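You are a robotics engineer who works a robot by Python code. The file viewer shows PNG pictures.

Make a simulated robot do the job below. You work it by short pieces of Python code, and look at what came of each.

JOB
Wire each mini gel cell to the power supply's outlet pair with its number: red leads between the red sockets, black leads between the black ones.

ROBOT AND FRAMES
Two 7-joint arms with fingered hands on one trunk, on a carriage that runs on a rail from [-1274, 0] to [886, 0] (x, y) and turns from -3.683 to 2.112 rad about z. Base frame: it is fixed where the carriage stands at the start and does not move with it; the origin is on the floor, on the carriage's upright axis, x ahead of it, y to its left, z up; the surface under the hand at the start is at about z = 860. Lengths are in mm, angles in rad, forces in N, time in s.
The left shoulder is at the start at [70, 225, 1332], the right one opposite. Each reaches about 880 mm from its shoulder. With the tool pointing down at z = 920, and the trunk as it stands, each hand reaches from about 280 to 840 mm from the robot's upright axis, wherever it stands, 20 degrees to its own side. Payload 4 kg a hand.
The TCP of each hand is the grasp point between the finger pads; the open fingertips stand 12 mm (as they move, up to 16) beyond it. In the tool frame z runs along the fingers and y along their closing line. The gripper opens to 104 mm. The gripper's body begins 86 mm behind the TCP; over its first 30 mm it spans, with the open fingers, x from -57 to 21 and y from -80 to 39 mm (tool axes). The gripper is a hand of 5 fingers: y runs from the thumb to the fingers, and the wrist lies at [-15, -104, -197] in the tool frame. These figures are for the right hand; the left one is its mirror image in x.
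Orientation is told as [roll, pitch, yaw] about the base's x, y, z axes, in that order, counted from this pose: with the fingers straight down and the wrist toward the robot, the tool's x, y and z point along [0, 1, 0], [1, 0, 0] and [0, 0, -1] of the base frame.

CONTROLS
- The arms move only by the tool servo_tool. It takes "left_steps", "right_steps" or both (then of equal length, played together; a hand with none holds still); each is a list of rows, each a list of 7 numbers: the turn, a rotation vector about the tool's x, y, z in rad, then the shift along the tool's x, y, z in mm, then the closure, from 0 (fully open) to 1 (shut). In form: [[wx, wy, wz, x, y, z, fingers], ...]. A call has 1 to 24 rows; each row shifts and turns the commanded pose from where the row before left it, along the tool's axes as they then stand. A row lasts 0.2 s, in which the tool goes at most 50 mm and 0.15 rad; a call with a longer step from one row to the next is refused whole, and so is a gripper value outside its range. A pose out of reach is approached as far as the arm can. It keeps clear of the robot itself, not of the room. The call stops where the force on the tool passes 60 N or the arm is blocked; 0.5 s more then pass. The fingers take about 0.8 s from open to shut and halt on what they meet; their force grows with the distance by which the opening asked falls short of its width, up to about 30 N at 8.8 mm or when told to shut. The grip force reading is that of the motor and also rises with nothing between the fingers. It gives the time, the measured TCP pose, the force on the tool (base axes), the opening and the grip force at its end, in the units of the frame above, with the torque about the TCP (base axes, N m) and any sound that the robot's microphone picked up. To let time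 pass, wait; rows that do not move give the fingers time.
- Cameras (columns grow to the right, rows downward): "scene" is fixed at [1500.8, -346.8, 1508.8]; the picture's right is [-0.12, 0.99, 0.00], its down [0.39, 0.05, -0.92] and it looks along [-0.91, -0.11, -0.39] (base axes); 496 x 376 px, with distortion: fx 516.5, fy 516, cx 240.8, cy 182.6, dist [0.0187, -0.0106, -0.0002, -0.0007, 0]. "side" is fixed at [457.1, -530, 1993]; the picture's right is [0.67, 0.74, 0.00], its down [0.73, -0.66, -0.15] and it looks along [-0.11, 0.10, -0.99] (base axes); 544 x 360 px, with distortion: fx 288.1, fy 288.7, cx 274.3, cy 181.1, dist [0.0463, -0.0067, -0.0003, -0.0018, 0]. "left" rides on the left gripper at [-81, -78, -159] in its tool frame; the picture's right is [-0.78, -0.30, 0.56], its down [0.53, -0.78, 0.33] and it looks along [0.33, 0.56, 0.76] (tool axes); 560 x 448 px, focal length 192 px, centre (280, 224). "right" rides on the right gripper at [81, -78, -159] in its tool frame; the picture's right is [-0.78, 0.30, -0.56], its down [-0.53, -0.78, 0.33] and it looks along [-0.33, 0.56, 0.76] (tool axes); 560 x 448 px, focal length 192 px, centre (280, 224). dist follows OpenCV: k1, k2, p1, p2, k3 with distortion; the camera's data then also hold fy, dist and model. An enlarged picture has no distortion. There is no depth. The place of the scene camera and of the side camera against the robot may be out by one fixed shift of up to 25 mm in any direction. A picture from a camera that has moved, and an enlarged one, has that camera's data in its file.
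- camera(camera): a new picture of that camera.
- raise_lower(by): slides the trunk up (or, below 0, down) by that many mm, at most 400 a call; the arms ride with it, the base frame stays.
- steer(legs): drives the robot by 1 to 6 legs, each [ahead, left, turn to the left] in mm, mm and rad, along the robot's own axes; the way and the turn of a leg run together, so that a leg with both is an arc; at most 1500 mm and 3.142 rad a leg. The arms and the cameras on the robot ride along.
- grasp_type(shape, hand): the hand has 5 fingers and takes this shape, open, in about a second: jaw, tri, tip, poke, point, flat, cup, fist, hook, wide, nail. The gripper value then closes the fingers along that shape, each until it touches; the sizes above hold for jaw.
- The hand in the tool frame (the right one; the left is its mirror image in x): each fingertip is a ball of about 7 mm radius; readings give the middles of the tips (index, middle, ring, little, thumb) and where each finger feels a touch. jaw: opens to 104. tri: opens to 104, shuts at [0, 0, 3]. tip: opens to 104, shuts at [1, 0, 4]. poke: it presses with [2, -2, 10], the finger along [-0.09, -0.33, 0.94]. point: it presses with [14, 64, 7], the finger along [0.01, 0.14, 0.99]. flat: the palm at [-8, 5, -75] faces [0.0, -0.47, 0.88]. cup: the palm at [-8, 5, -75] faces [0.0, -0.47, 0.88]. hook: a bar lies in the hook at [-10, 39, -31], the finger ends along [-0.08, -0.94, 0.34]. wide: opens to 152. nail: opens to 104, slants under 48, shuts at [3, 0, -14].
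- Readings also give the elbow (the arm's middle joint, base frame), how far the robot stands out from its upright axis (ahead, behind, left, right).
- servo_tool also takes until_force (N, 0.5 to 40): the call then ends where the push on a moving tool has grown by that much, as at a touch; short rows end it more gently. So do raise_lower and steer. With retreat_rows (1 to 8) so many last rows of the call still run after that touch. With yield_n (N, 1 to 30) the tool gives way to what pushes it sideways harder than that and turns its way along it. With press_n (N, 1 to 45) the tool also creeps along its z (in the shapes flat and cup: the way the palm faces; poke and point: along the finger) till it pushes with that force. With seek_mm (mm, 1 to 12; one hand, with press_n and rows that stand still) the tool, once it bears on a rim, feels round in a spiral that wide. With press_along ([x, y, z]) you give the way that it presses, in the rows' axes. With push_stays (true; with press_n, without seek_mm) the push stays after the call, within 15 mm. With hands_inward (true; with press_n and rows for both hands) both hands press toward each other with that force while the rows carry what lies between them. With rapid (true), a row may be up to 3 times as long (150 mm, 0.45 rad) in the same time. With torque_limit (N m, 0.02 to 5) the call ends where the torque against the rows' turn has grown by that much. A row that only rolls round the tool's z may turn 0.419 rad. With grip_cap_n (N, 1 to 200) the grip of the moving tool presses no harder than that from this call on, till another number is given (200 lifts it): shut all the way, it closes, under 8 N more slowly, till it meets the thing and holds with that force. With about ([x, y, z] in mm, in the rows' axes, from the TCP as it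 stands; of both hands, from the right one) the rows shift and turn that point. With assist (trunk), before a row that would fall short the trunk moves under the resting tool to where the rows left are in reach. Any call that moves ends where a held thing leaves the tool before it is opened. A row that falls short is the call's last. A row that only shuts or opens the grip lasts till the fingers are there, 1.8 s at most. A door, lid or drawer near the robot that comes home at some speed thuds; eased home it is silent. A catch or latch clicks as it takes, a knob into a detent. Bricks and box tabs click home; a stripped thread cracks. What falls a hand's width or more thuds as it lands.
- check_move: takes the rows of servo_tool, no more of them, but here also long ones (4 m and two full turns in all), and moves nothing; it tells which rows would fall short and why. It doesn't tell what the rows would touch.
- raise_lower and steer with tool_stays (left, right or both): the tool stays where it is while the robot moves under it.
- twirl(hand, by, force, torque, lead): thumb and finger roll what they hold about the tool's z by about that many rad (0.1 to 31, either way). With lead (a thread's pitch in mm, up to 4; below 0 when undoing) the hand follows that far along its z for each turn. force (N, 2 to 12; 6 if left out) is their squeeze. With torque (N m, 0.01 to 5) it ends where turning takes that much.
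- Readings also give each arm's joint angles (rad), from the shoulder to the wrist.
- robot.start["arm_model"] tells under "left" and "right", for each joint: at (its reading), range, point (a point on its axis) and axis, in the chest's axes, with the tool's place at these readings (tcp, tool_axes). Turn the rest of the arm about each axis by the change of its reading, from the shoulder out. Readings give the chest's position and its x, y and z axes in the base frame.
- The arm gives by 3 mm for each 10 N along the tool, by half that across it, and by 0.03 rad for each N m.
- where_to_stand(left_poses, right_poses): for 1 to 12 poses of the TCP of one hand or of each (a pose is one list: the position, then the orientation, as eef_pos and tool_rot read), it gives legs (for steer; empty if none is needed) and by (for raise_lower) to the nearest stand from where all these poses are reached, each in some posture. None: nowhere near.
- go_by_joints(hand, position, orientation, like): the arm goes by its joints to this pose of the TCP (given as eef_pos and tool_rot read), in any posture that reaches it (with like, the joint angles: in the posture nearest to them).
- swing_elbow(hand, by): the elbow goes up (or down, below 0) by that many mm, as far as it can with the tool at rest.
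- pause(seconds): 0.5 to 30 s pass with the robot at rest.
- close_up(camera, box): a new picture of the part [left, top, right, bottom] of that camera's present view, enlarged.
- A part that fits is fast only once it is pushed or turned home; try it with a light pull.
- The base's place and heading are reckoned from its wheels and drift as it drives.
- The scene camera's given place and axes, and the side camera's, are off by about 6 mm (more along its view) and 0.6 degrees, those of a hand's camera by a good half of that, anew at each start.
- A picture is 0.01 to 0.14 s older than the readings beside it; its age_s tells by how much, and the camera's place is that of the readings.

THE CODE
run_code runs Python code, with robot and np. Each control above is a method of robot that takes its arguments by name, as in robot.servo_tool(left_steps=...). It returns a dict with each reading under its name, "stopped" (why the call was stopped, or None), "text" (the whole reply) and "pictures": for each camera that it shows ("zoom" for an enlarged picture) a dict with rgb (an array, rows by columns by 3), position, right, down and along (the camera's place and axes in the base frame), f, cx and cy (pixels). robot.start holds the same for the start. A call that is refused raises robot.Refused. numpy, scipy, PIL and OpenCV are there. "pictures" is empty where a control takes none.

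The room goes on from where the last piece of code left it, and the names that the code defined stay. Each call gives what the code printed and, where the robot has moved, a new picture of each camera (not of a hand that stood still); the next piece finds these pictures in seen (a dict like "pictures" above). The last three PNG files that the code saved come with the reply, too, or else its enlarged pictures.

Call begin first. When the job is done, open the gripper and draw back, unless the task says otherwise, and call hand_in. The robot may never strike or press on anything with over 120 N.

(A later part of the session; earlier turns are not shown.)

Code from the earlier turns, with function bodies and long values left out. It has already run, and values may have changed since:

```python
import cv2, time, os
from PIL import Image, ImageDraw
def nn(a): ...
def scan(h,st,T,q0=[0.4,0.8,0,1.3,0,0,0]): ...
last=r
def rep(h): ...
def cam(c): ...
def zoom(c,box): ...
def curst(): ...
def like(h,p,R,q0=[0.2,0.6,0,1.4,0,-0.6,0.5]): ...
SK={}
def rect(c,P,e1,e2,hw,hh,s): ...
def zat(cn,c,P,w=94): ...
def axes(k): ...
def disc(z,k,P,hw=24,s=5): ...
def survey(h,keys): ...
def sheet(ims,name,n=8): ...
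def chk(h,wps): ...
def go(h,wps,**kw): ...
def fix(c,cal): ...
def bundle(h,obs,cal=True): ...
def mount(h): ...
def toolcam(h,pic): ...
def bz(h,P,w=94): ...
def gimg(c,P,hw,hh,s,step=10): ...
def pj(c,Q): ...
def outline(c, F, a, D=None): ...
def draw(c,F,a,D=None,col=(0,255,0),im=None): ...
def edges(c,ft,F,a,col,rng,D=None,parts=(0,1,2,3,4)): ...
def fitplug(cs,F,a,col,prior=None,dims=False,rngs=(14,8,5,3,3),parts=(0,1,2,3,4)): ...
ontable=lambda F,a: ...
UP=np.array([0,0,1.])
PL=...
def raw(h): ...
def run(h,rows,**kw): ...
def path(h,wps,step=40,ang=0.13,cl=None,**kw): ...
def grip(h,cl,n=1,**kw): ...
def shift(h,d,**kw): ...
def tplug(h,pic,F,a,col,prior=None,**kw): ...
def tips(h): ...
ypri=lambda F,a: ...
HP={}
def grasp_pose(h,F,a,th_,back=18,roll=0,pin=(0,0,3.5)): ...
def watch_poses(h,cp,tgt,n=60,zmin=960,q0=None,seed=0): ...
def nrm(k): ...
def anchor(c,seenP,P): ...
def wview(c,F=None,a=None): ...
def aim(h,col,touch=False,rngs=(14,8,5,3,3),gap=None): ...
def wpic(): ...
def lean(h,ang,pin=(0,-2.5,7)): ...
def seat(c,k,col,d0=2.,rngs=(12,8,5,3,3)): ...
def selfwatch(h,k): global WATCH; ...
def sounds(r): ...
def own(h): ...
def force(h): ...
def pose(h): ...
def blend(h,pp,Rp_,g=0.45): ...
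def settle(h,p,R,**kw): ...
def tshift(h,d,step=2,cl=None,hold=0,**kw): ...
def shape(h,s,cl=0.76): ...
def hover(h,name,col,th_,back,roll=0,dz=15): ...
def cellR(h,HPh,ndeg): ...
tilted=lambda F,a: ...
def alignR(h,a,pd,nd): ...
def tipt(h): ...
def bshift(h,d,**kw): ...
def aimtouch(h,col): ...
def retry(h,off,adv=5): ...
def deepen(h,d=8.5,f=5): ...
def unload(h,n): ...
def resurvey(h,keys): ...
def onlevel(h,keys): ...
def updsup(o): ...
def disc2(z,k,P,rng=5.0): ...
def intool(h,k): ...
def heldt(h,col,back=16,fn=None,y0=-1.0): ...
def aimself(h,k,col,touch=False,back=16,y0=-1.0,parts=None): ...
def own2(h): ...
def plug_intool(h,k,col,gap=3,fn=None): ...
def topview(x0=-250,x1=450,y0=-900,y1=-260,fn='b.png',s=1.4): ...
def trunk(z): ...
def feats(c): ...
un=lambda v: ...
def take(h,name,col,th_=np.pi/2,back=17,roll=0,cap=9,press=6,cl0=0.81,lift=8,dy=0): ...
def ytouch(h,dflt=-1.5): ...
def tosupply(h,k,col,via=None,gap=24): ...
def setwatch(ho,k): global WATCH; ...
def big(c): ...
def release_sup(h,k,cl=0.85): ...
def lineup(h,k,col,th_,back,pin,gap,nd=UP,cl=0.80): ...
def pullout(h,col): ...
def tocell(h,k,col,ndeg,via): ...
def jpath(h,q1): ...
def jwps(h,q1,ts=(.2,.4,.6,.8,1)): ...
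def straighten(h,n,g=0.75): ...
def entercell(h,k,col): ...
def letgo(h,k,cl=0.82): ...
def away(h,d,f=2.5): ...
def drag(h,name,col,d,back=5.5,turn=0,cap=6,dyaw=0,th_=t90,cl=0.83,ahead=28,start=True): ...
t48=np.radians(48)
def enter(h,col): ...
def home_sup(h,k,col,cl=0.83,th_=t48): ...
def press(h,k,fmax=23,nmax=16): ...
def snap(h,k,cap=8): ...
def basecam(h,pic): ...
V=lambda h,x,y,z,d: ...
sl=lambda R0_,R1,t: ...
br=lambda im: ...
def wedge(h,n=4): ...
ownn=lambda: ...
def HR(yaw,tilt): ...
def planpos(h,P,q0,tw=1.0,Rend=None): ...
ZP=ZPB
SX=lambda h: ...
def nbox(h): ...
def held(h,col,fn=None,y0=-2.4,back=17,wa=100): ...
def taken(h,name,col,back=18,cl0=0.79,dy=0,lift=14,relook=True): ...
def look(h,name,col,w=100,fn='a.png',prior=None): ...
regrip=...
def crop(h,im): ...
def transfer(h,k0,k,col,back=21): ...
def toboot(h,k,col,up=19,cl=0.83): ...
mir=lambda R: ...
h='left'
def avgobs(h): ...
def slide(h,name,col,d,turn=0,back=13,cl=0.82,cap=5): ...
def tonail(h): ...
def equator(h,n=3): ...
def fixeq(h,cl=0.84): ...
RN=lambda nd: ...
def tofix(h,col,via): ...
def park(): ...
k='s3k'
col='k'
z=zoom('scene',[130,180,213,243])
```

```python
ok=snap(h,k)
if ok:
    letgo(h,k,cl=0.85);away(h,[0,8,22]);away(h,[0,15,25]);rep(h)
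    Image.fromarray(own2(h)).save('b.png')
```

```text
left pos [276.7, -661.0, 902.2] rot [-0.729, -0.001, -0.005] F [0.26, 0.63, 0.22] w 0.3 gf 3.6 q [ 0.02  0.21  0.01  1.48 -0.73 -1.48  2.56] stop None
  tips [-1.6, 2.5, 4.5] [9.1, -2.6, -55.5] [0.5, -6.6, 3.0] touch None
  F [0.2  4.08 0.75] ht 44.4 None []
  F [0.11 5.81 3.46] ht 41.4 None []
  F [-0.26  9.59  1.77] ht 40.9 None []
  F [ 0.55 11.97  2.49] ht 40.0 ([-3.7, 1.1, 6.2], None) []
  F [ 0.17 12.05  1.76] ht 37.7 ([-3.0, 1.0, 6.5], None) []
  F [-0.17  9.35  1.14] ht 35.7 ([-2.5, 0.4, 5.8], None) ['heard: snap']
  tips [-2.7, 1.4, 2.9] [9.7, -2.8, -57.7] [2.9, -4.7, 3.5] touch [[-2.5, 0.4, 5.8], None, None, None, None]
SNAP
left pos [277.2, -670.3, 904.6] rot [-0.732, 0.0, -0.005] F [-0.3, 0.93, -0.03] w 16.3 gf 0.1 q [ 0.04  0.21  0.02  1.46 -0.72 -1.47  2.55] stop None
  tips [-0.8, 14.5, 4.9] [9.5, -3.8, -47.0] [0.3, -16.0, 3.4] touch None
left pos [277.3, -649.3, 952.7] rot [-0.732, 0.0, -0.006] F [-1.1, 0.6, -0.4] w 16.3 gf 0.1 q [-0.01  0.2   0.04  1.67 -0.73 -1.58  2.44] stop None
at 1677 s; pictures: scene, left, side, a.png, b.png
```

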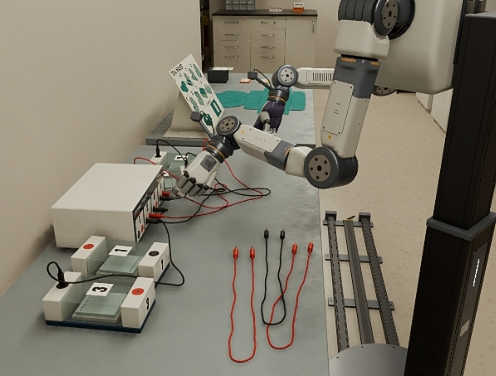

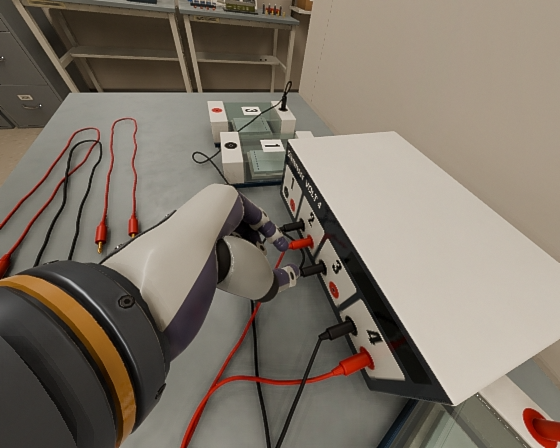

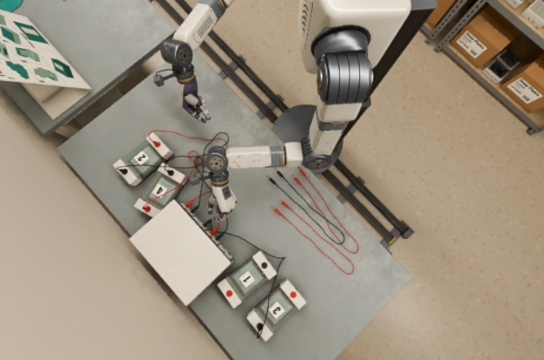

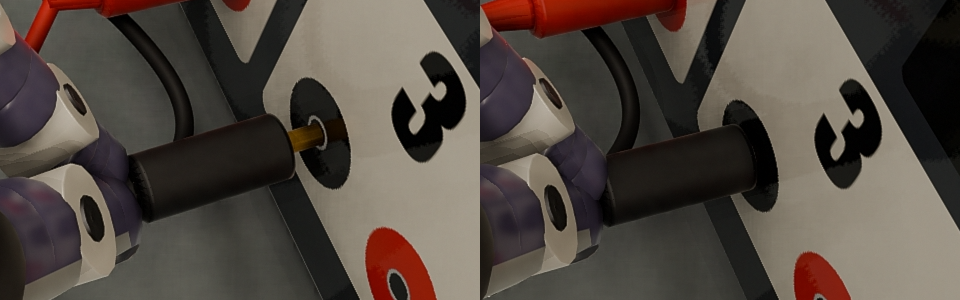

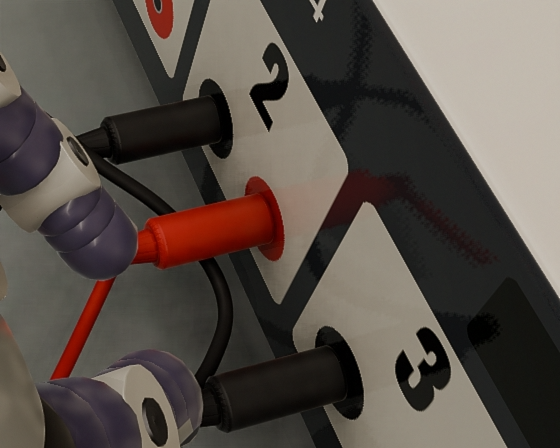

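```python
o=onlevel(h,['s1k','s1r','s3r','c1k','c3r'])
go(h,[V(h,340,-560,975,235),V(h,430,-490,950,190)],step=22,ang=0.1);rep(h)
o2=onlevel(h,['s1k','s1r','s3r'])
updsup({k:(o[k]+o2[k])/2 for k in o2 if k in o})
PL['B1']=(np.array([405,-469,ZP]),un(nn(185)));look(h,'B1','r')
slide(h,'B1','r',[-15,-42,0],turn=12)
```

```text
['s1k:10.1', 's1r:10.0', 's3r:9.9', 'c1k:12.0']
s1k [0.99 0.51 0.  ]
s1r [0.94 0.48 0.  ]
s3r [0.45 0.45 0.  ]
c1k [1.02 0.73 0.  ]
left pos [427.7, -490.3, 950.1] rot [-0.005, -0.001, -1.391] F [0.8, -0.3, 0.9] w 16.3 gf 0.0 q [-1.02  0.62  0.41  2.19  0.08 -0.96  1.23] stop None
['s1k:9.9', 's1r:9.9', 's3r:9.8']
s1k [ 0.27 -0.63  0.  ]
s1r [ 0.26 -0.48  0.  ]
s3r [0.46 0.24 0.  ]
{'s1k': [414.7, -706.6, 899.5], 's1r': [384.7, -706.9, 899.6], 's2k': [344.8, -707.6, 898.9], 's2r': [314.6, -708.0, 899.0], 's3k': [274.3, -708.0, 900.2], 's3r': [244.4, -708.3, 900.3], 's4k': [204.1, -709.4, 899.2], 's4r': [174.0, -709.8, 899.1]}
B1 [ 407.07 -469.54  865.5 ] [-99.46 -10.36   0.04] (82, 0.2169559054203587)
B1 [ 406.48 -468.95  865.5 ] [-99.45 -10.46   0.03] (71, 0.27336274436476615)
STOPPED stopped in row 9 (left hand): the force on the tool changed by as much as was asked; the commanded pose now lies on the row's line, as far along as the tool got
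left pos [420.7, -467.3, 872.6] rot [0.002, -0.002, -1.465] F [-0.2, 0.6, 0.5] w 19.1 gf 0.2 q [-0.91  0.53  0.24  1.99 -0.11 -0.79  1.22] stop stopped in row 9 (left hand): the force on the tool changed by as much as was asked; the commanded pose now lies on the row's line, as far along as the tool got
  tips [0.2, 16.2, 3.8] [9.5, -3.8, -47.0] [0.3, -16.9, 2.5] touch [[-2.8, 18.2, 11.4], None, None, None, None]
  tips [-1.5, 10.3, 3.8] [9.5, -2.6, -53.9] [0.0, -12.5, 3.0] touch [[-1.2, 4.7, 5.1], None, None, None, [0.7, -6.2, 3.7]]
left pos [404.5, -510.3, 873.5] rot [0.0, 0.001, -1.254] F [1.1, -0.4, 0.4] w 7.5 gf 5.2 q [-0.71  0.48  0.23  1.94 -0.1  -1.    1.25] stop None
  tips [-1.5, 10.3, 3.8] [9.2, -3.0, -56.5] [0.0, -12.5, 3.0] touch [[-1.1, 5.0, 5.7], None, None, None, [-0.4, -5.7, 3.3]]
B1 [ 392.18 -511.44  865.5 ] [-95.78 -28.75  -0.03] (70, 0.23117376427700959)
at 1693 s; pictures: scene, left, side, b.png, a.png
```

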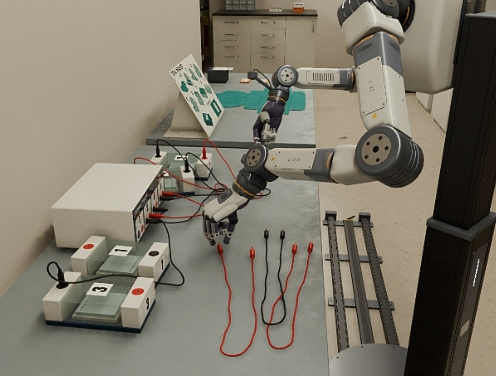

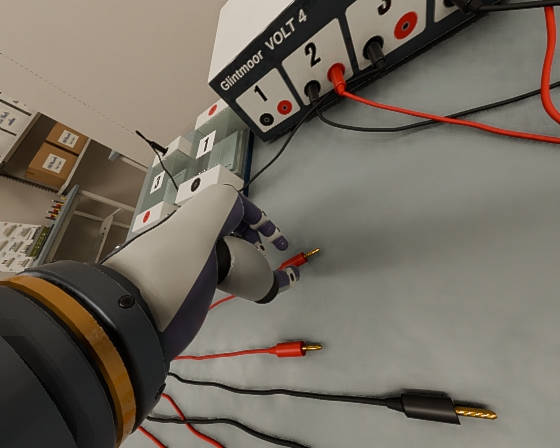

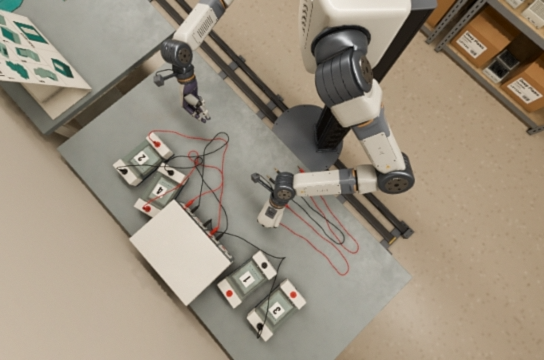

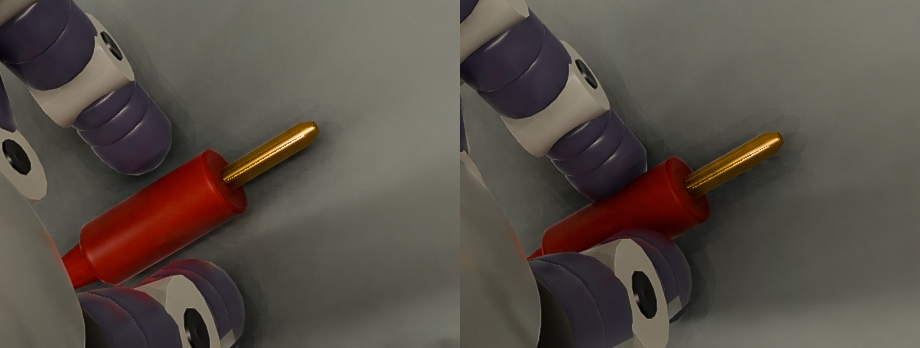

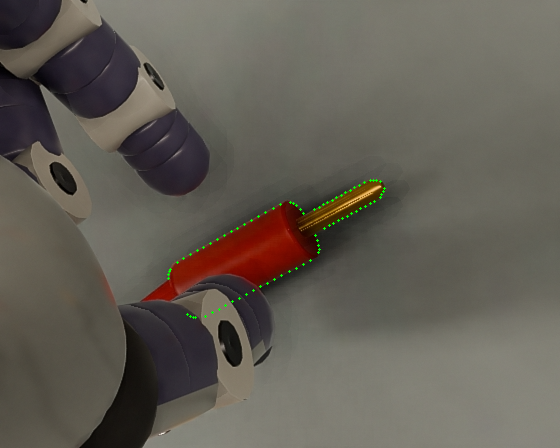

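```python
tonail(h);taken(h,'B1','r')
dep,off=tofix(h,'r',[V(h,365,-535,905,212),V(h,372,-575,905,238),V(h,398,-595,905,260)]);tips(h)
topview(150,850,-900,-240,'b.png',1.3)
```

```text
B1 [ 392.97 -511.28  865.5 ] [-95.76 -28.82  -0.  ] (75, 0.2190350637909863)
STOPPED stopped in row 12 (left hand): the force on the tool changed by as much as was asked; the commanded pose now lies on the row's line, as far along as the tool got
left pos [411.8, -505.4, 853.7] rot [-0.005, 0.001, -1.274] F [0.0, -0.6, 2.0] w 21.5 gf 0.1 q [-0.72  0.48  0.22  1.88 -0.11 -0.92  1.26] stop stopped in row 12 (left hand): the force on the tool changed by as much as was asked; the commanded pose now lies on the row's line, as far along as the tool got
  tips [-3.3, 17.9, -14.1] [9.8, -4.3, -47.2] [-1.9, -19.1, -15.3] touch [[-5.8, 13.6, -7.1], None, None, None, None]
left pos [413.3, -505.2, 852.8] rot [0.003, -0.001, -1.274] F [0.47, -0.64, 2.2] w 9.5 gf 5.0 q [-0.71  0.47  0.22  1.88 -0.12 -0.92  1.26] stop None
  tips [-4.3, 10.2, -15.7] [9.7, -3.8, -51.7] [-2.9, -12.2, -16.5] touch [[-5.4, 9.1, -12.4], None, None, None, [-2.9, -7.1, -14.9]]
left pos [414.0, -506.6, 865.7] rot [0.003, 0.0, -1.273] F [-0.1, -0.4, 0.1] w 6.4 gf 5.3 q [-0.73  0.48  0.23  1.92 -0.1  -0.95  1.25] stop None
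  tips [-4.1, 10.6, -14.1] [9.7, -3.4, -57.8] [-2.7, -12.0, -14.9] touch [[-3.8, 4.7, -13.2], None, None, None, [-3.0, -6.6, -14.6]]
held F [-20.99  -1.92 -10.67] a [-99.81  -5.45   2.79] tip [-38.96  -2.9  -10.17] (72, 0.25766342163823835)
left pos [416.6, -642.1, 888.1] rot [-0.017, 0.006, 0.025] F [0.6, 0.1, -0.1] w 7.0 gf 4.4 q [ 0.11  0.34  0.4   1.36 -0.36 -1.74  1.78] stop None
  tips [-3.7, 10.3, -13.9] [9.7, -3.4, -57.8] [-2.9, -12.7, -15.0] touch [[-3.7, 5.1, -13.4], None, None, None, [-2.7, -6.4, -14.1]]
held F [-20.67  -0.85  -9.54] a [-99.91  -1.39   4.11] tip [-38.65  -1.1   -8.8 ] (72, 0.37788954318959433)
disc off [ 1.33  0.   -0.08] 10.23 90
tip-socket [-2.88 25.6   2.77] kin [ 1.79 26.17 -1.62] a [  1.57 -99.97  -1.74] (31, 0.48609979457709385)
tip-socket [ 1.75  5.49 -0.82] kin [ 3.    5.79 -3.49] a [  1.64 -99.98  -0.69] (25, 0.3608300267295256)
tip-socket [0.1  5.42 0.35] kin [ 1.51  6.1  -2.94] a [  1.67 -99.99  -0.07] (25, 0.37639355019069365)
left pos [416.4, -674.2, 886.8] rot [-0.019, 0.006, 0.023] F [0.0, 1.5, -0.5] w 7.1 gf 5.1 q [ 0.21  0.38  0.38  1.21 -0.37 -1.68  1.78] stop stopped in row 15 (left hand): the force on the tool changed by as much as was asked; the commanded pose now lies on the row's line, as far along as the tool got
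tip depth by reading 6.1
  tips [-3.7, 10.3, -13.9] [9.7, -3.4, -57.8] [-1.4, -11.9, -14.8] touch [[-3.2, 4.6, -13.5], None, None, None, [-3.0, -6.7, -13.8]]
at 1720 s; pictures: scene, right, left, side, w.png, a.png, b.png
```

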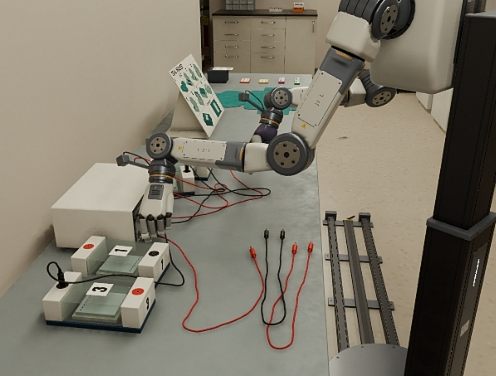

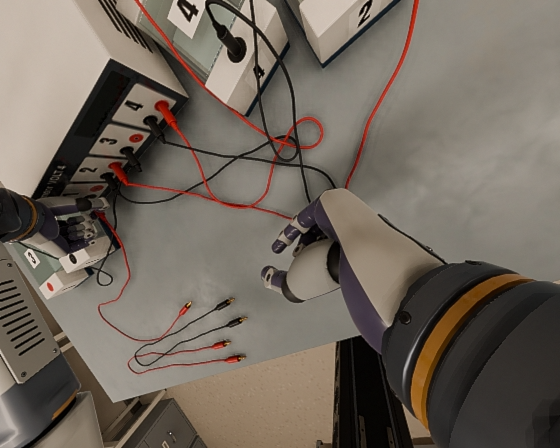

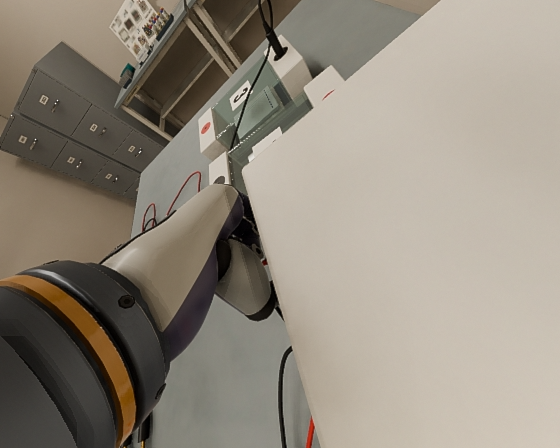

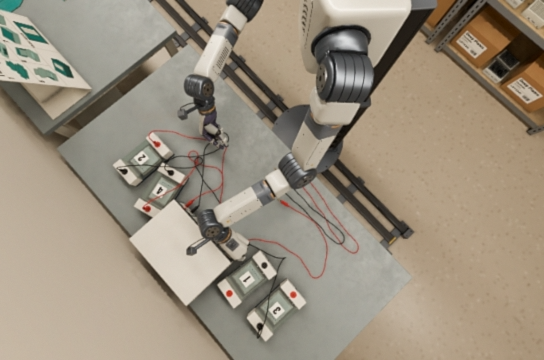

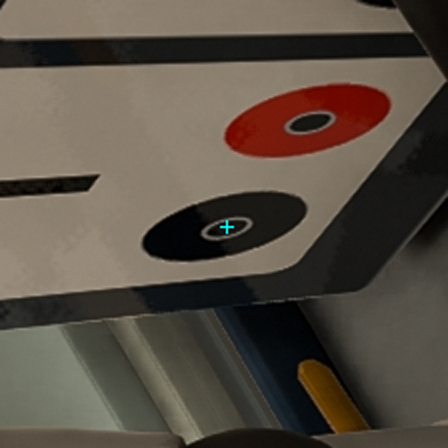

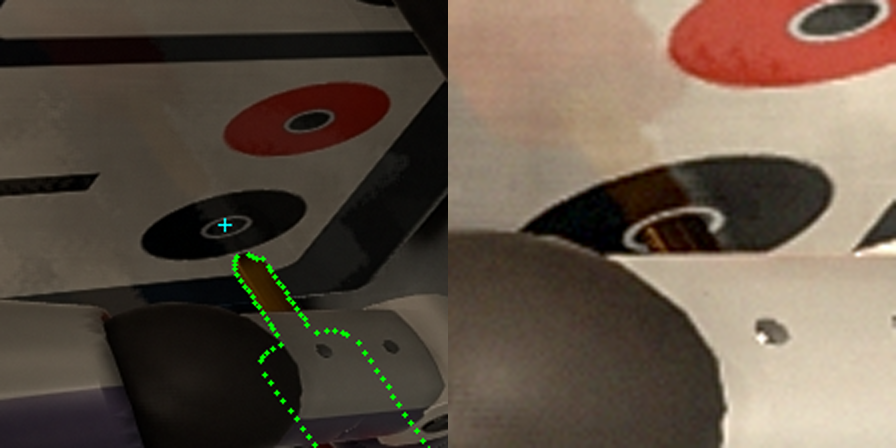

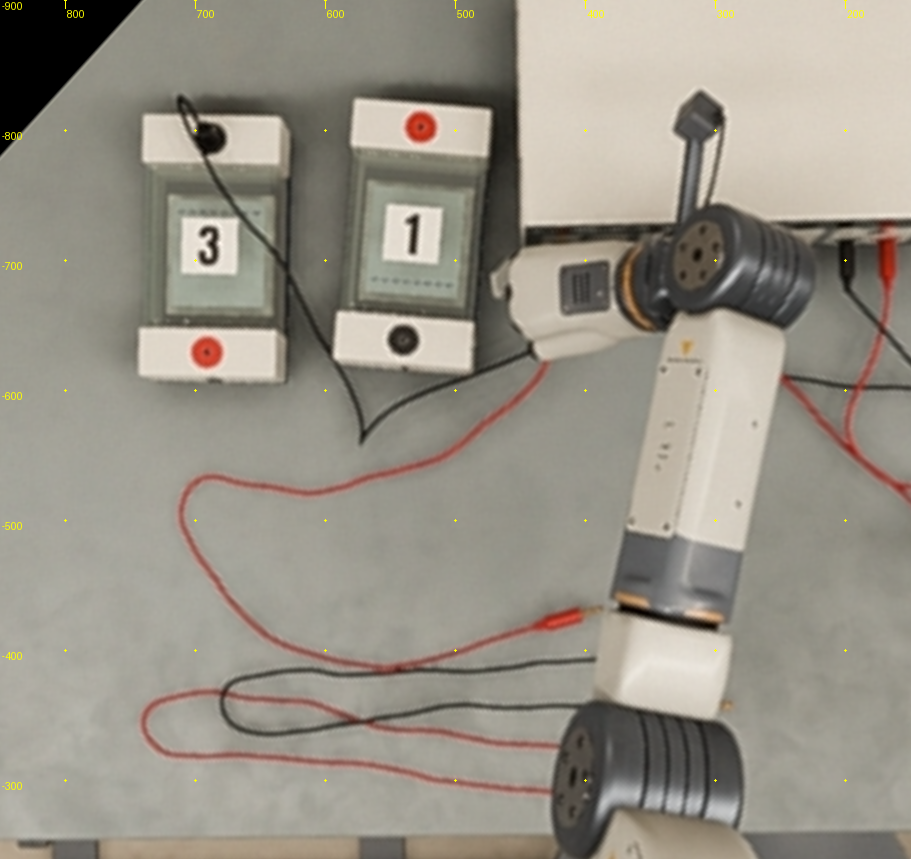

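```python
deepen(h,4,3.5);release_sup(h,'s1k',cl=0.83);park()
regrip(h,'s1k','r',cl=0.82);d=fixeq(h)
im=pullout(h,'r');Image.fromarray(im).save('a.png')
p,R=pose(h);go(h,[(p+[-5,18,36],R)],step=8)
aE=HP[h][1];Rb=alignR(h,aE,-UP,nn(165));pb=np.array([500,-560,1015.])
q=like(h,pb,Rb)
print(chk(h,jwps(h,q))['text'].split('\n')[0])
for nd in(110,100,90):
    Rk=alignR(h,aE,-UP,nn(nd));pc=SK['c1r']+[0,0,-20]-Rk@tipt(h)
    scan(h,(curst()[0],curst()[1],1345),{str(nd):(pc,Rk)},q0=[-0.5,0.7,0.8,1.4,1.2,-0.5,-1.5])
```

```text
left pos [416.7, -678.5, 887.9] rot [-0.019, 0.006, 0.023] F [-0.02, 2.48, -0.14] w 7.1 gf 4.8 q [ 0.23  0.38  0.38  1.19 -0.37 -1.68  1.78] stop None
  tips [-3.9, 9.9, -13.2] [9.7, -3.4, -57.8] [-1.4, -11.9, -14.8] touch [[-1.9, 3.9, -10.9], None, None, None, [-1.9, -7.2, -13.7]]
left pos [416.7, -678.5, 887.5] rot [-0.017, 0.006, 0.023] F [0.12, 0.21, 0.08] w 18.9 gf 0.1 q [ 0.23  0.38  0.38  1.19 -0.37 -1.68  1.78] stop None
socket in tool [-12.12  -1.87  33.61] kin [-11.86  -1.36  32.86] r 10.17 84
plug in tool F [-4.33 -2.07 27.12] a(base) [  1.95 -99.98   0.23] (33, 0.37351573533859683) gap 10.1
socket in tool [-20.06  -1.31  20.75] kin [-20.17  -0.78  19.98] r 10.07 84
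plug in tool F [-12.29  -1.42  14.54] a(base) [  0.43 -99.99   1.26] (50, 0.620212141094536) gap 9.9
rest [ 0.69 -0.46  1.1 ]
socket in tool [-20.94  -0.5   19.41] kin [-20.25  -0.41  19.37] r 10.1 84
plug in tool F [-13.17  -0.58  13.33] a(base) [  0.27 -99.98   1.78] (50, 0.6793268315639847) gap 9.9
rest [-0.14  0.41 -0.05]
left pos [415.2, -678.8, 902.2] rot [-0.699, 0.0, 0.002] F [0.0, 0.5, 0.3] w 19.5 gf 0.0 q [-0.11  0.21  0.39  1.52 -0.65 -1.22  2.31] stop None
left pos [415.1, -679.0, 902.1] rot [-0.699, 0.001, 0.002] F [-0.12, 0.11, 0.1] w 7.2 gf 6.2 q [-0.1   0.21  0.39  1.52 -0.65 -1.22  2.31] stop None
  tips [-0.4, 11.2, 4.4] [7.9, -2.7, -58.0] [0.1, -11.0, 3.4] touch [[-1.7, 7.7, 3.9], None, None, None, [-0.6, -4.6, 3.4]]
plug above tips by 0.2 touch level -2.1
  tips [-1.0, 11.2, 3.5] [7.8, -2.3, -58.7] [0.1, -11.0, 3.4] touch [[-2.3, 7.1, 3.8], None, None, None, [0.1, -5.0, 3.0]]
  tips [-1.1, 11.0, 4.5] [7.7, -1.9, -58.1] [0.1, -11.0, 3.4] touch [[-1.3, 6.4, 3.6], None, None, None, [-1.0, -5.2, 3.5]]
left pos [415.4, -668.2, 901.7] rot [-0.699, 0.0, 0.002] F [-0.1, -0.2, 0.5] w 7.4 gf 12.9 q [-0.13  0.2   0.39  1.55 -0.65 -1.22  2.32] stop None
left pos [415.3, -650.1, 899.3] rot [-0.699, 0.0, 0.002] F [-0.4, 0.0, 0.4] w 6.5 gf 11.8 q [-0.19  0.23  0.34  1.61 -0.63 -1.26  2.37] stop None
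  tips [-1.9, 11.1, 3.6] [7.7, -1.9, -58.1] [0.0, -9.9, 2.8] touch [[-1.3, 7.4, 3.3], None, None, None, [0.1, -4.8, 3.3]]
held F [-12.53   0.93  14.44] a [-80.62  -2.49  59.11] mid [0.37 1.33 4.99] tip [-27.04   0.48  25.08] (67, 0.29875311137681304)
ik [-0.54  0.15  0.57  2.14 -0.47 -1.05 -0.09] 0.0 0.37 elbow [ 476. -113. 1117.]
every row is in reach
(197.5, -2.258, 1345)
  110        [-0.2   0.6   0.82  1.28  1.29 -0.76 -2.02] 0.0 0.96 [ 509. -295. 1075.]
(197.5, -2.258, 1345)
  100        [-0.14  0.63  0.88  1.15  1.43 -0.96 -2.28] 0.0 0.72 [ 507. -315. 1081.]
(197.5, -2.258, 1345)
  90         [-0.08  0.71  0.89  0.99  1.53 -1.14 -2.49] 0.0 0.51 [ 512. -340. 1097.]
at 1746 s; pictures: scene, right, left, side, b.png, c.png, a.png
```

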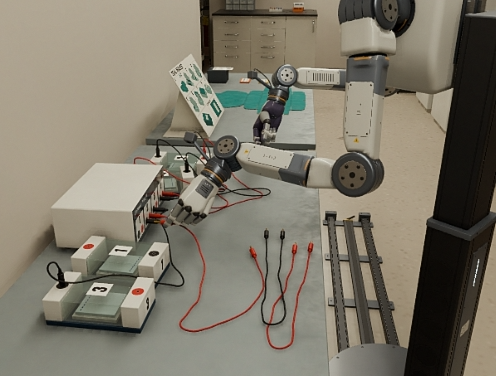

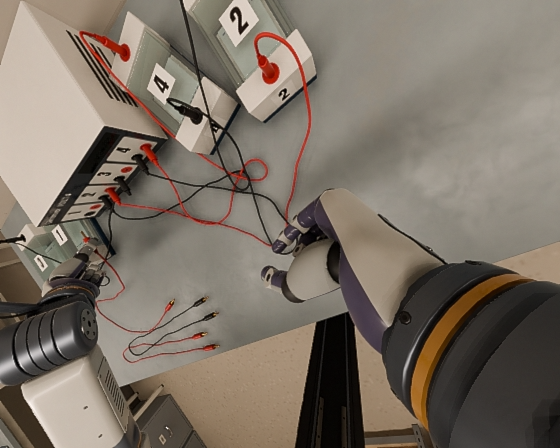

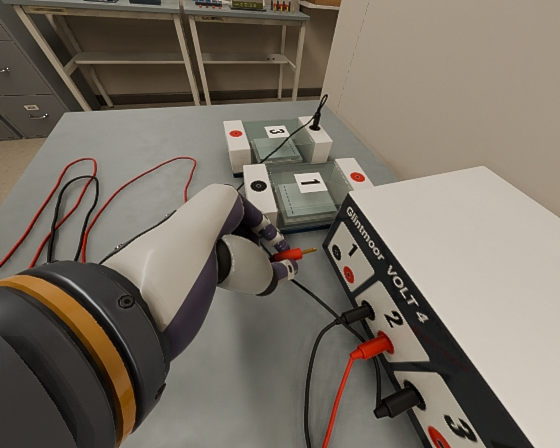

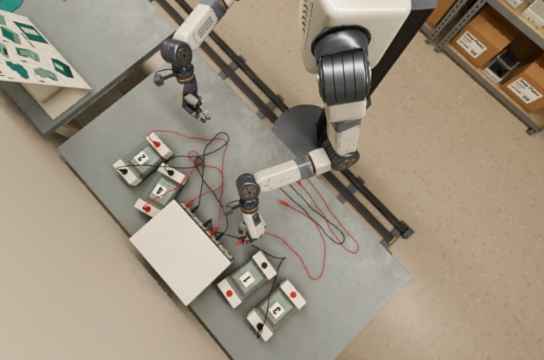

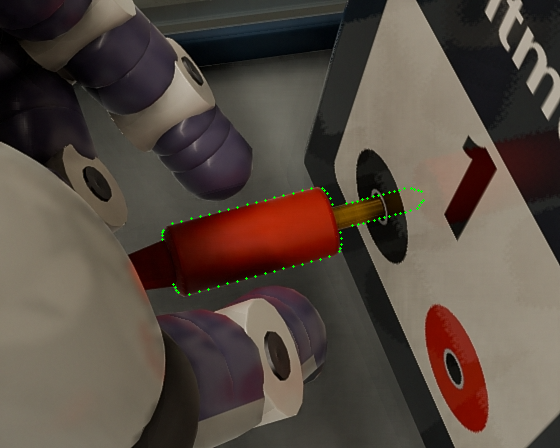

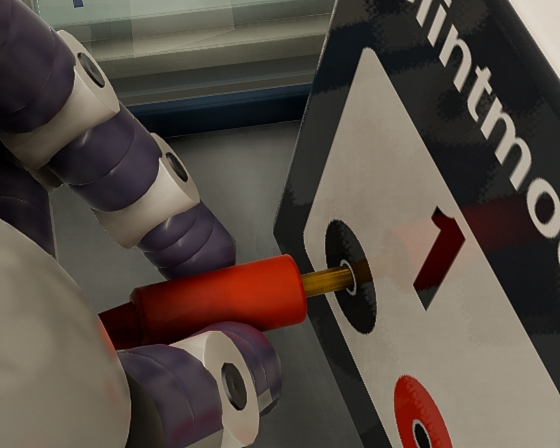

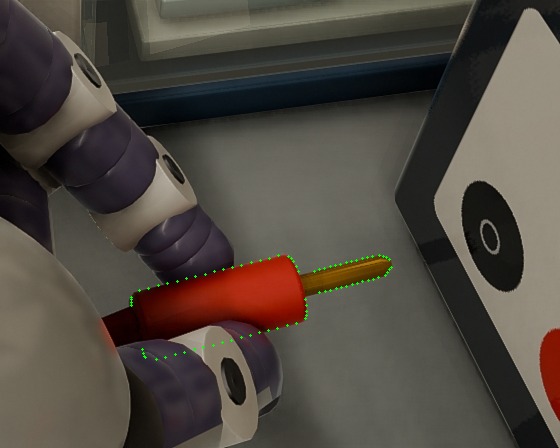

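```python
go(h,[(p_+[0,0,20*(i<3)+10*(i==3)],R_) for i,(p_,R_) in enumerate(jwps(h,q))],step=12,ang=0.07);rep(h);tips(h)
trunk(1345)
RN=lambda nd:alignR(h,aE,-UP,nn(nd))
im=tocell(h,'c1r','r',100,[([600,-580,1015],RN(140)),([596,-720,1020],RN(115)),([540,-775,1015],RN(102))])
Image.fromarray(im).save('a.png');topview(150,850,-900,-240,'b.png',1.3)
```

```text
left pos [500.2, -561.5, 1015.1] rot [0.918, -0.011, -1.833] F [0.2, -0.4, -1.2] w 7.1 gf 12.3 q [-0.95  1.06  0.18  2.14 -0.27 -1.45  0.91] stop None
  tips [-2.5, 11.4, 3.8] [7.7, -1.9, -58.1] [-1.1, -9.5, 3.2] touch [[-2.2, 6.9, 4.3], None, None, None, [-1.1, -4.5, 3.7]]
trunk [198.4, -0.9, 1348.7] None
every row is in reach
left pos [518.8, -785.9, 981.9] rot [0.915, -0.011, -2.967] F [-0.1, -0.1, 0.1] w 7.7 gf 12.0 q [-0.52  0.9   0.67  1.28  1.88 -0.64 -2.17] stop None
  tips [-1.6, 10.9, 4.1] [8.0, -2.1, -58.8] [-1.1, -10.3, 3.2] touch [[-2.0, 6.9, 4.9], None, None, None, [-1.5, -4.9, 3.0]]
held F [-14.07   0.63  12.33] a [-82.1   -2.64  57.03] mid [-0.94  1.05  3.2 ] tip [-28.85   0.16  22.59] (66, 0.5258628032980797)
at 1765 s; pictures: scene, left, side, a.png, b.png
```

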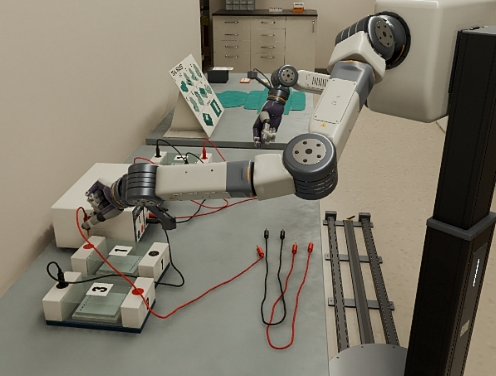

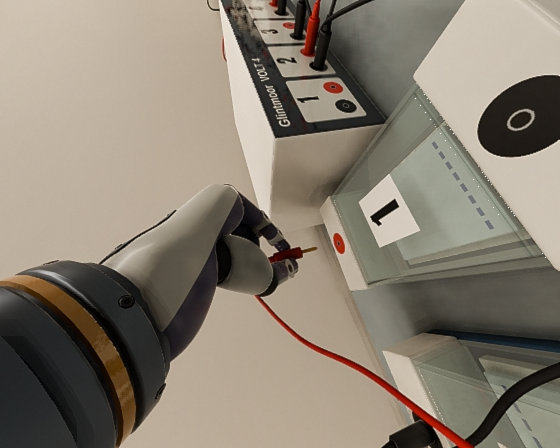

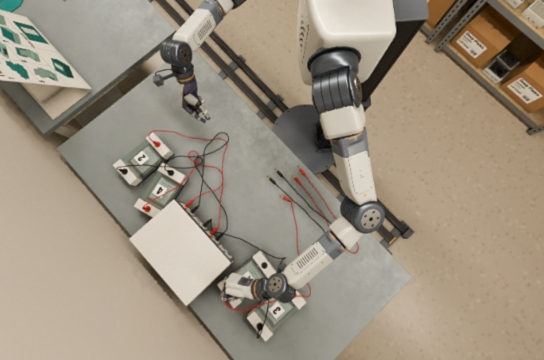

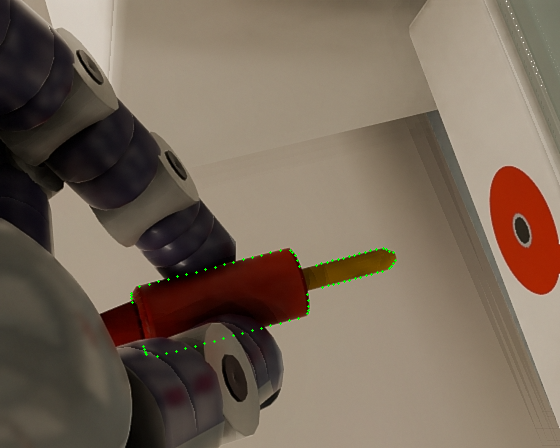

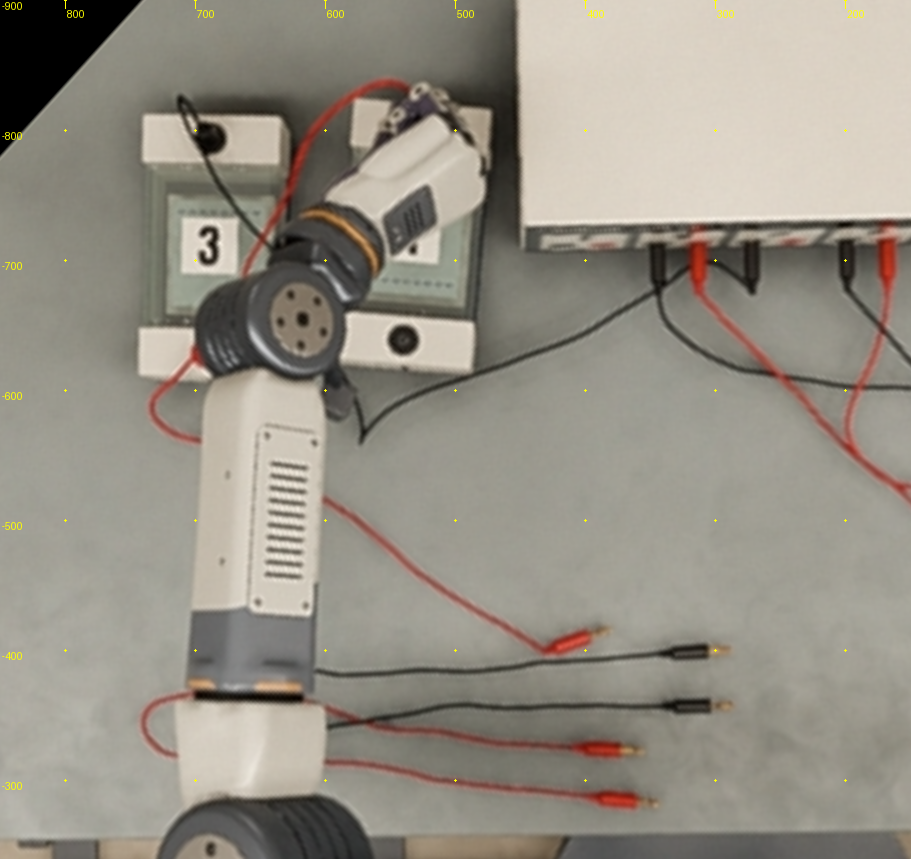

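```python
k='c1r';col='r'
r,off=entercell(h,k,col);tips(h)
```

```text
straightened [-2.2   0.27  0.  ]
tip-socket [ 0.62  3.4  25.95] kin [ 1.28  3.43 26.09] a [  0.35   1.43 -99.99] (66, 0.5088808219804117) disc 11.81 90
tip-socket [-0.6   0.8   5.69] kin [0.76 1.08 6.47] a [  0.51   1.59 -99.99] (66, 0.4619998132046945) disc 11.79 90
tip-socket [0.06 1.14 5.74] kin [1.47 0.93 6.19] a [  0.55   1.71 -99.98] (66, 0.4684872423029598) disc 11.88 90
tip-socket [ 0.3  -0.31  6.07] kin [ 1.19 -0.82  6.16] a [ -1.09   1.86 -99.98] (66, 0.4595957283622557) disc 11.82 90
left pos [517.8, -787.1, 949.7] rot [0.949, -0.019, -2.967] F [0.3, -0.2, -0.2] w 7.8 gf 12.2 q [-0.41  0.83  0.63  1.19  1.91 -0.65 -2.33] stop stopped in row 16 (left hand): the force on the tool changed by as much as was asked; the commanded pose now lies on the row's line, as far along as the tool got
tip depth by reading 6.5
tip-socket [ 5.23 21.33  0.2 ] kin [ 0.2  -0.46 -6.05] a [  1.69   1.03 -99.98] (47, 0.48852570602551465) disc 11.83 85
  tips [-1.6, 10.9, 4.1] [8.0, -2.1, -58.8] [0.0, -10.1, 2.3] touch [[-1.1, 7.2, 2.9], None, None, None, [-0.1, -5.3, 2.5]]
at 1772 s; pictures: scene, left, side, a.png
```

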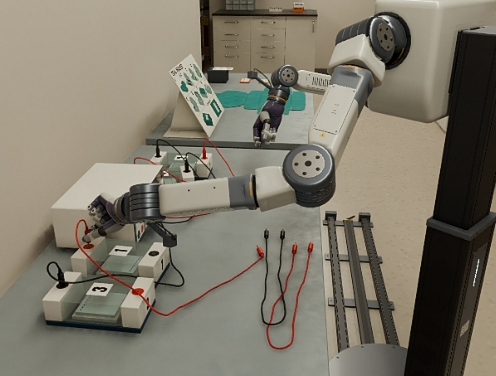

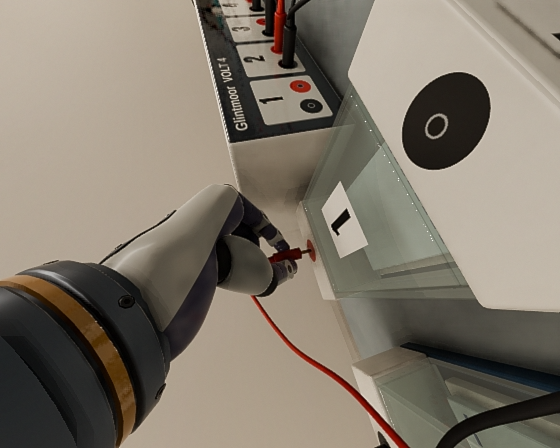

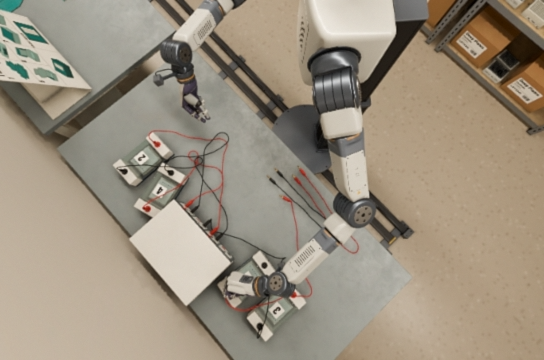

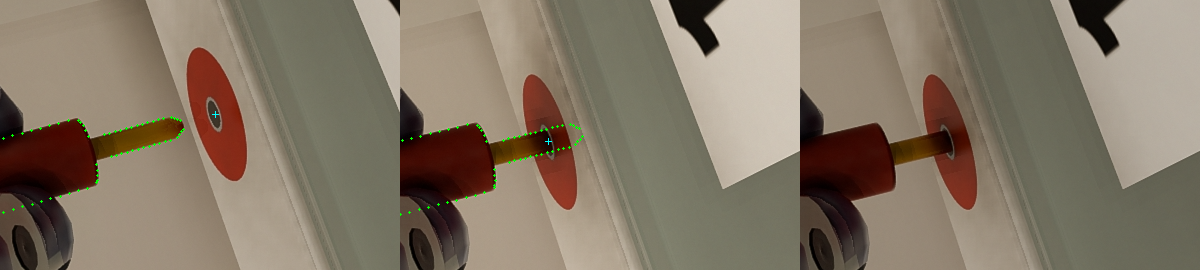

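```python
bshift(h,[0,0,-4],step=1,until_force=3.5);rep(h);tips(h)
ok=toboot(h,k,col);print(ok)
if ok: ok=snap(h,k)
```

```text
left pos [518.4, -786.7, 947.9] rot [0.953, -0.022, -2.97] F [0.1, 0.5, 3.7] w 7.9 gf 11.8 q [-0.4   0.83  0.63  1.18  1.91 -0.65 -2.34] stop None
  tips [-1.6, 10.9, 4.1] [8.0, -2.1, -58.8] [0.0, -10.1, 2.3] touch [[-0.7, 7.0, 2.9], None, None, None, [-0.3, -5.2, 3.0]]
socket in tool [-36.38   0.09  29.47] kin [-35.84   0.44  29.36] r 11.78 85
plug in tool F [-27.35   0.12  23.39] a(base) [ -1.33   1.23 -99.98] (50, 0.6571624909500833) gap 10.9
to boot [3.21 1.4  0.25]
socket in tool [-39.5   -0.99  28.79] kin [-39.39  -0.5   29.  ] r 11.82 85
plug in tool F [-30.5   -0.91  22.8 ] a(base) [ -1.22   1.57 -99.98] (50, 0.6758918957692135) gap 10.8
to boot [ 0.12  0.45 -0.25]
left pos [518.6, -788.9, 969.0] rot [0.949, -0.02, -2.967] F [0.1, -0.5, -0.1] w 18.4 gf 0.1 q [-0.45  0.86  0.66  1.23  1.89 -0.65 -2.27] stop None
True
left pos [516.7, -789.6, 969.1] rot [0.952, -0.022, -2.967] F [0.08, 0.1, 0.71] w 0.0 gf 4.6 q [-0.45  0.86  0.66  1.23  1.89 -0.65 -2.27] stop None
  tips [-1.8, 5.8, 3.8] [9.7, -3.5, -52.7] [0.5, -8.7, 5.4] touch [[-6.6, 2.6, 8.9], None, None, None, None]
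  F [0.18 0.23 2.34] ht 45.4 ([-6.2, 4.8, 7.8], None) []
  F [-0.22 -0.17  3.36] ht 42.2 ([-6.8, 2.4, 7.6], None) []
  F [0.03 0.26 6.13] ht 42.1 ([-7.1, 5.9, 8.2], [-6.3, -4.1, 8.0]) []
  F [0.11 0.16 8.41] ht 41.3 ([-7.9, 5.6, 7.8], [-6.2, -4.0, 7.5]) []
  F [0.57 0.   9.42] ht 40.0 ([-6.2, 5.3, 6.8], [-5.9, -4.0, 6.8]) []
  F [-0.13  0.2   8.41] ht 36.0 ([-6.5, 4.8, 8.2], [-6.2, -4.2, 8.0]) ['heard: snap']
  tips [-2.5, 6.4, 5.0] [8.9, -2.0, -59.7] [-0.4, -5.7, 5.5] touch [[-6.5, 4.8, 8.2], None, None, None, [-6.2, -4.2, 8.0]]
SNAP
at 1787 s; pictures: scene, left, side, b.png, a.png
```

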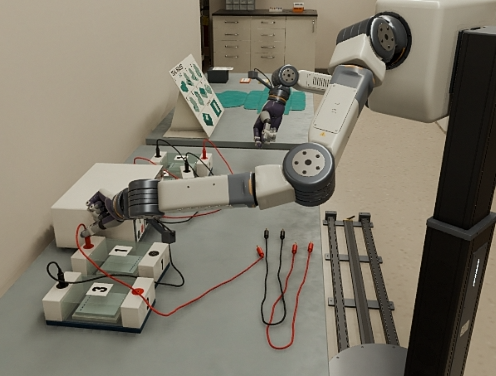

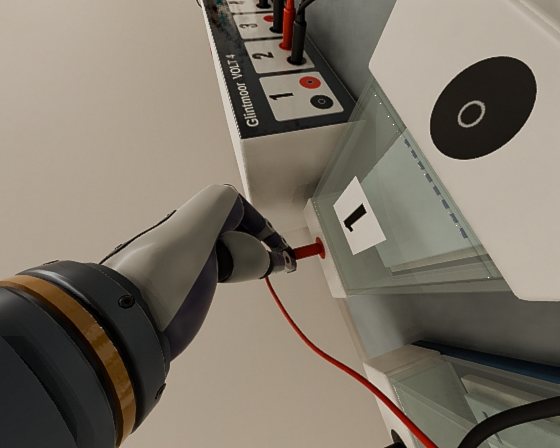

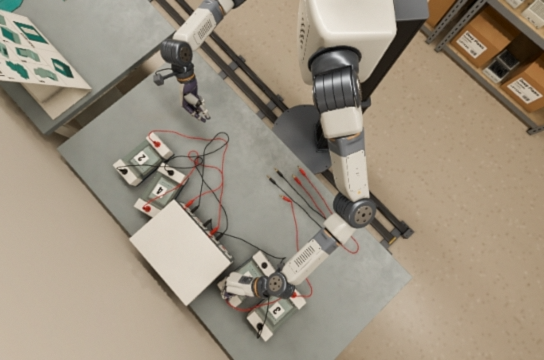

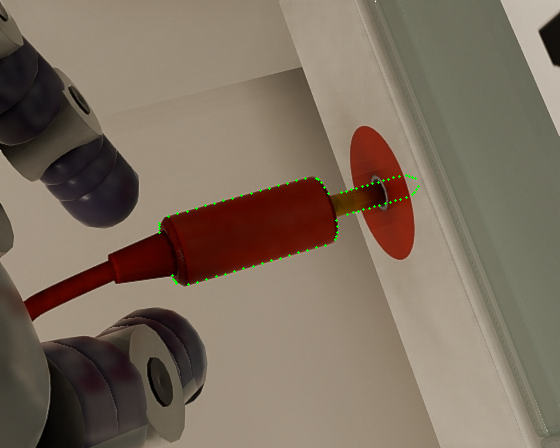

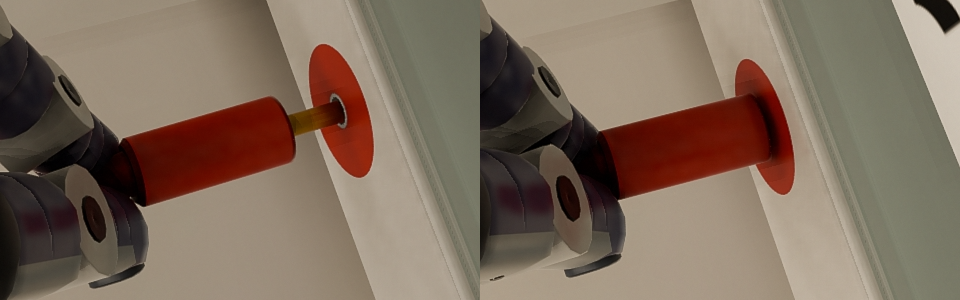

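```python
letgo(h,k,cl=0.83);nd=np.array(nn(97))
away(h,nd*20+[0,0,8]);away(h,nd*30+[0,0,25]);rep(h)
Image.fromarray(own2(h)).save('c.png')
go(h,[(np.array([520,-680,1035.]),RN(112)),(np.array([520,-590,1030.]),RN(140))],step=20);trunk(1412)
pb,Rb=V(h,420,-440,960,200);q=like(h,pb,Rb);jpath(h,q)
go(h,jwps(h,q),step=22,ang=0.1);rep(h);print(last['left_elbow'])
c=bz(h,np.array([390,-370,865.5]),200);gimg(c,np.array([380,-360,865.5]),100,90,4.5).save('a.png');topview(150,850,-900,-240,'b.png',1.3)
```

```text
left pos [517.0, -789.8, 958.2] rot [0.95, -0.02, -2.969] F [0.31, 0.18, 1.03] w 20.2 gf 0.1 q [-0.41  0.84  0.64  1.2   1.89 -0.66 -2.3 ] stop None
  tips [0.3, 15.1, 4.2] [9.1, -4.1, -48.8] [-0.1, -18.0, 2.7] touch None
left pos [511.4, -740.2, 990.1] rot [0.95, -0.02, -2.969] F [-0.1, -0.9, 0.4] w 20.2 gf 0.0 q [-0.67  0.79  0.79  1.49  1.81 -0.6  -2.12] stop None
trunk [198.1, 0.7, 1410.4] None
ik [-0.8   0.03  0.55  2.33 -0.02 -1.12  0.76] 0.0 0.18 elbow [ 492.  -30. 1163.]
  tcp [ 520. -590. 1027.] cam [ 436. -417. 1059.] pin [-0.02  0.04 -1.  ] elb [ 491.  -95. 1130.]
  tcp [ 497. -560. 1003.] cam [ 399. -403. 1067.] pin [-0.25  0.1  -0.96] elb [ 492.  -82. 1135.]
  tcp [ 474. -528.  984.] cam [ 368. -395. 1078.] pin [-0.45  0.1  -0.89] elb [ 492.  -69. 1141.]
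  tcp [ 454. -497.  971.] cam [ 343. -391. 1092.] pin [-0.62  0.04 -0.79] elb [ 492.  -56. 1148.]
  tcp [ 435. -467.  963.] cam [ 326. -392. 1106.] pin [-0.73 -0.08 -0.68] elb [ 492.  -43. 1155.]
  tcp [ 420. -440.  960.] cam [ 317. -394. 1119.] pin [-0.78 -0.24 -0.58] elb [ 492.  -30. 1163.]
left pos [417.6, -440.6, 960.1] rot [0.007, -0.002, -1.216] F [-0.5, 0.2, -0.6] w 20.2 gf 0.0 q [-0.82  0.07  0.52  2.33 -0.04 -1.12  0.82] stop None
[505.3, -37.8, 1168.1]
at 1802 s; pictures: scene, left, side, c.png, a.png, b.png
```

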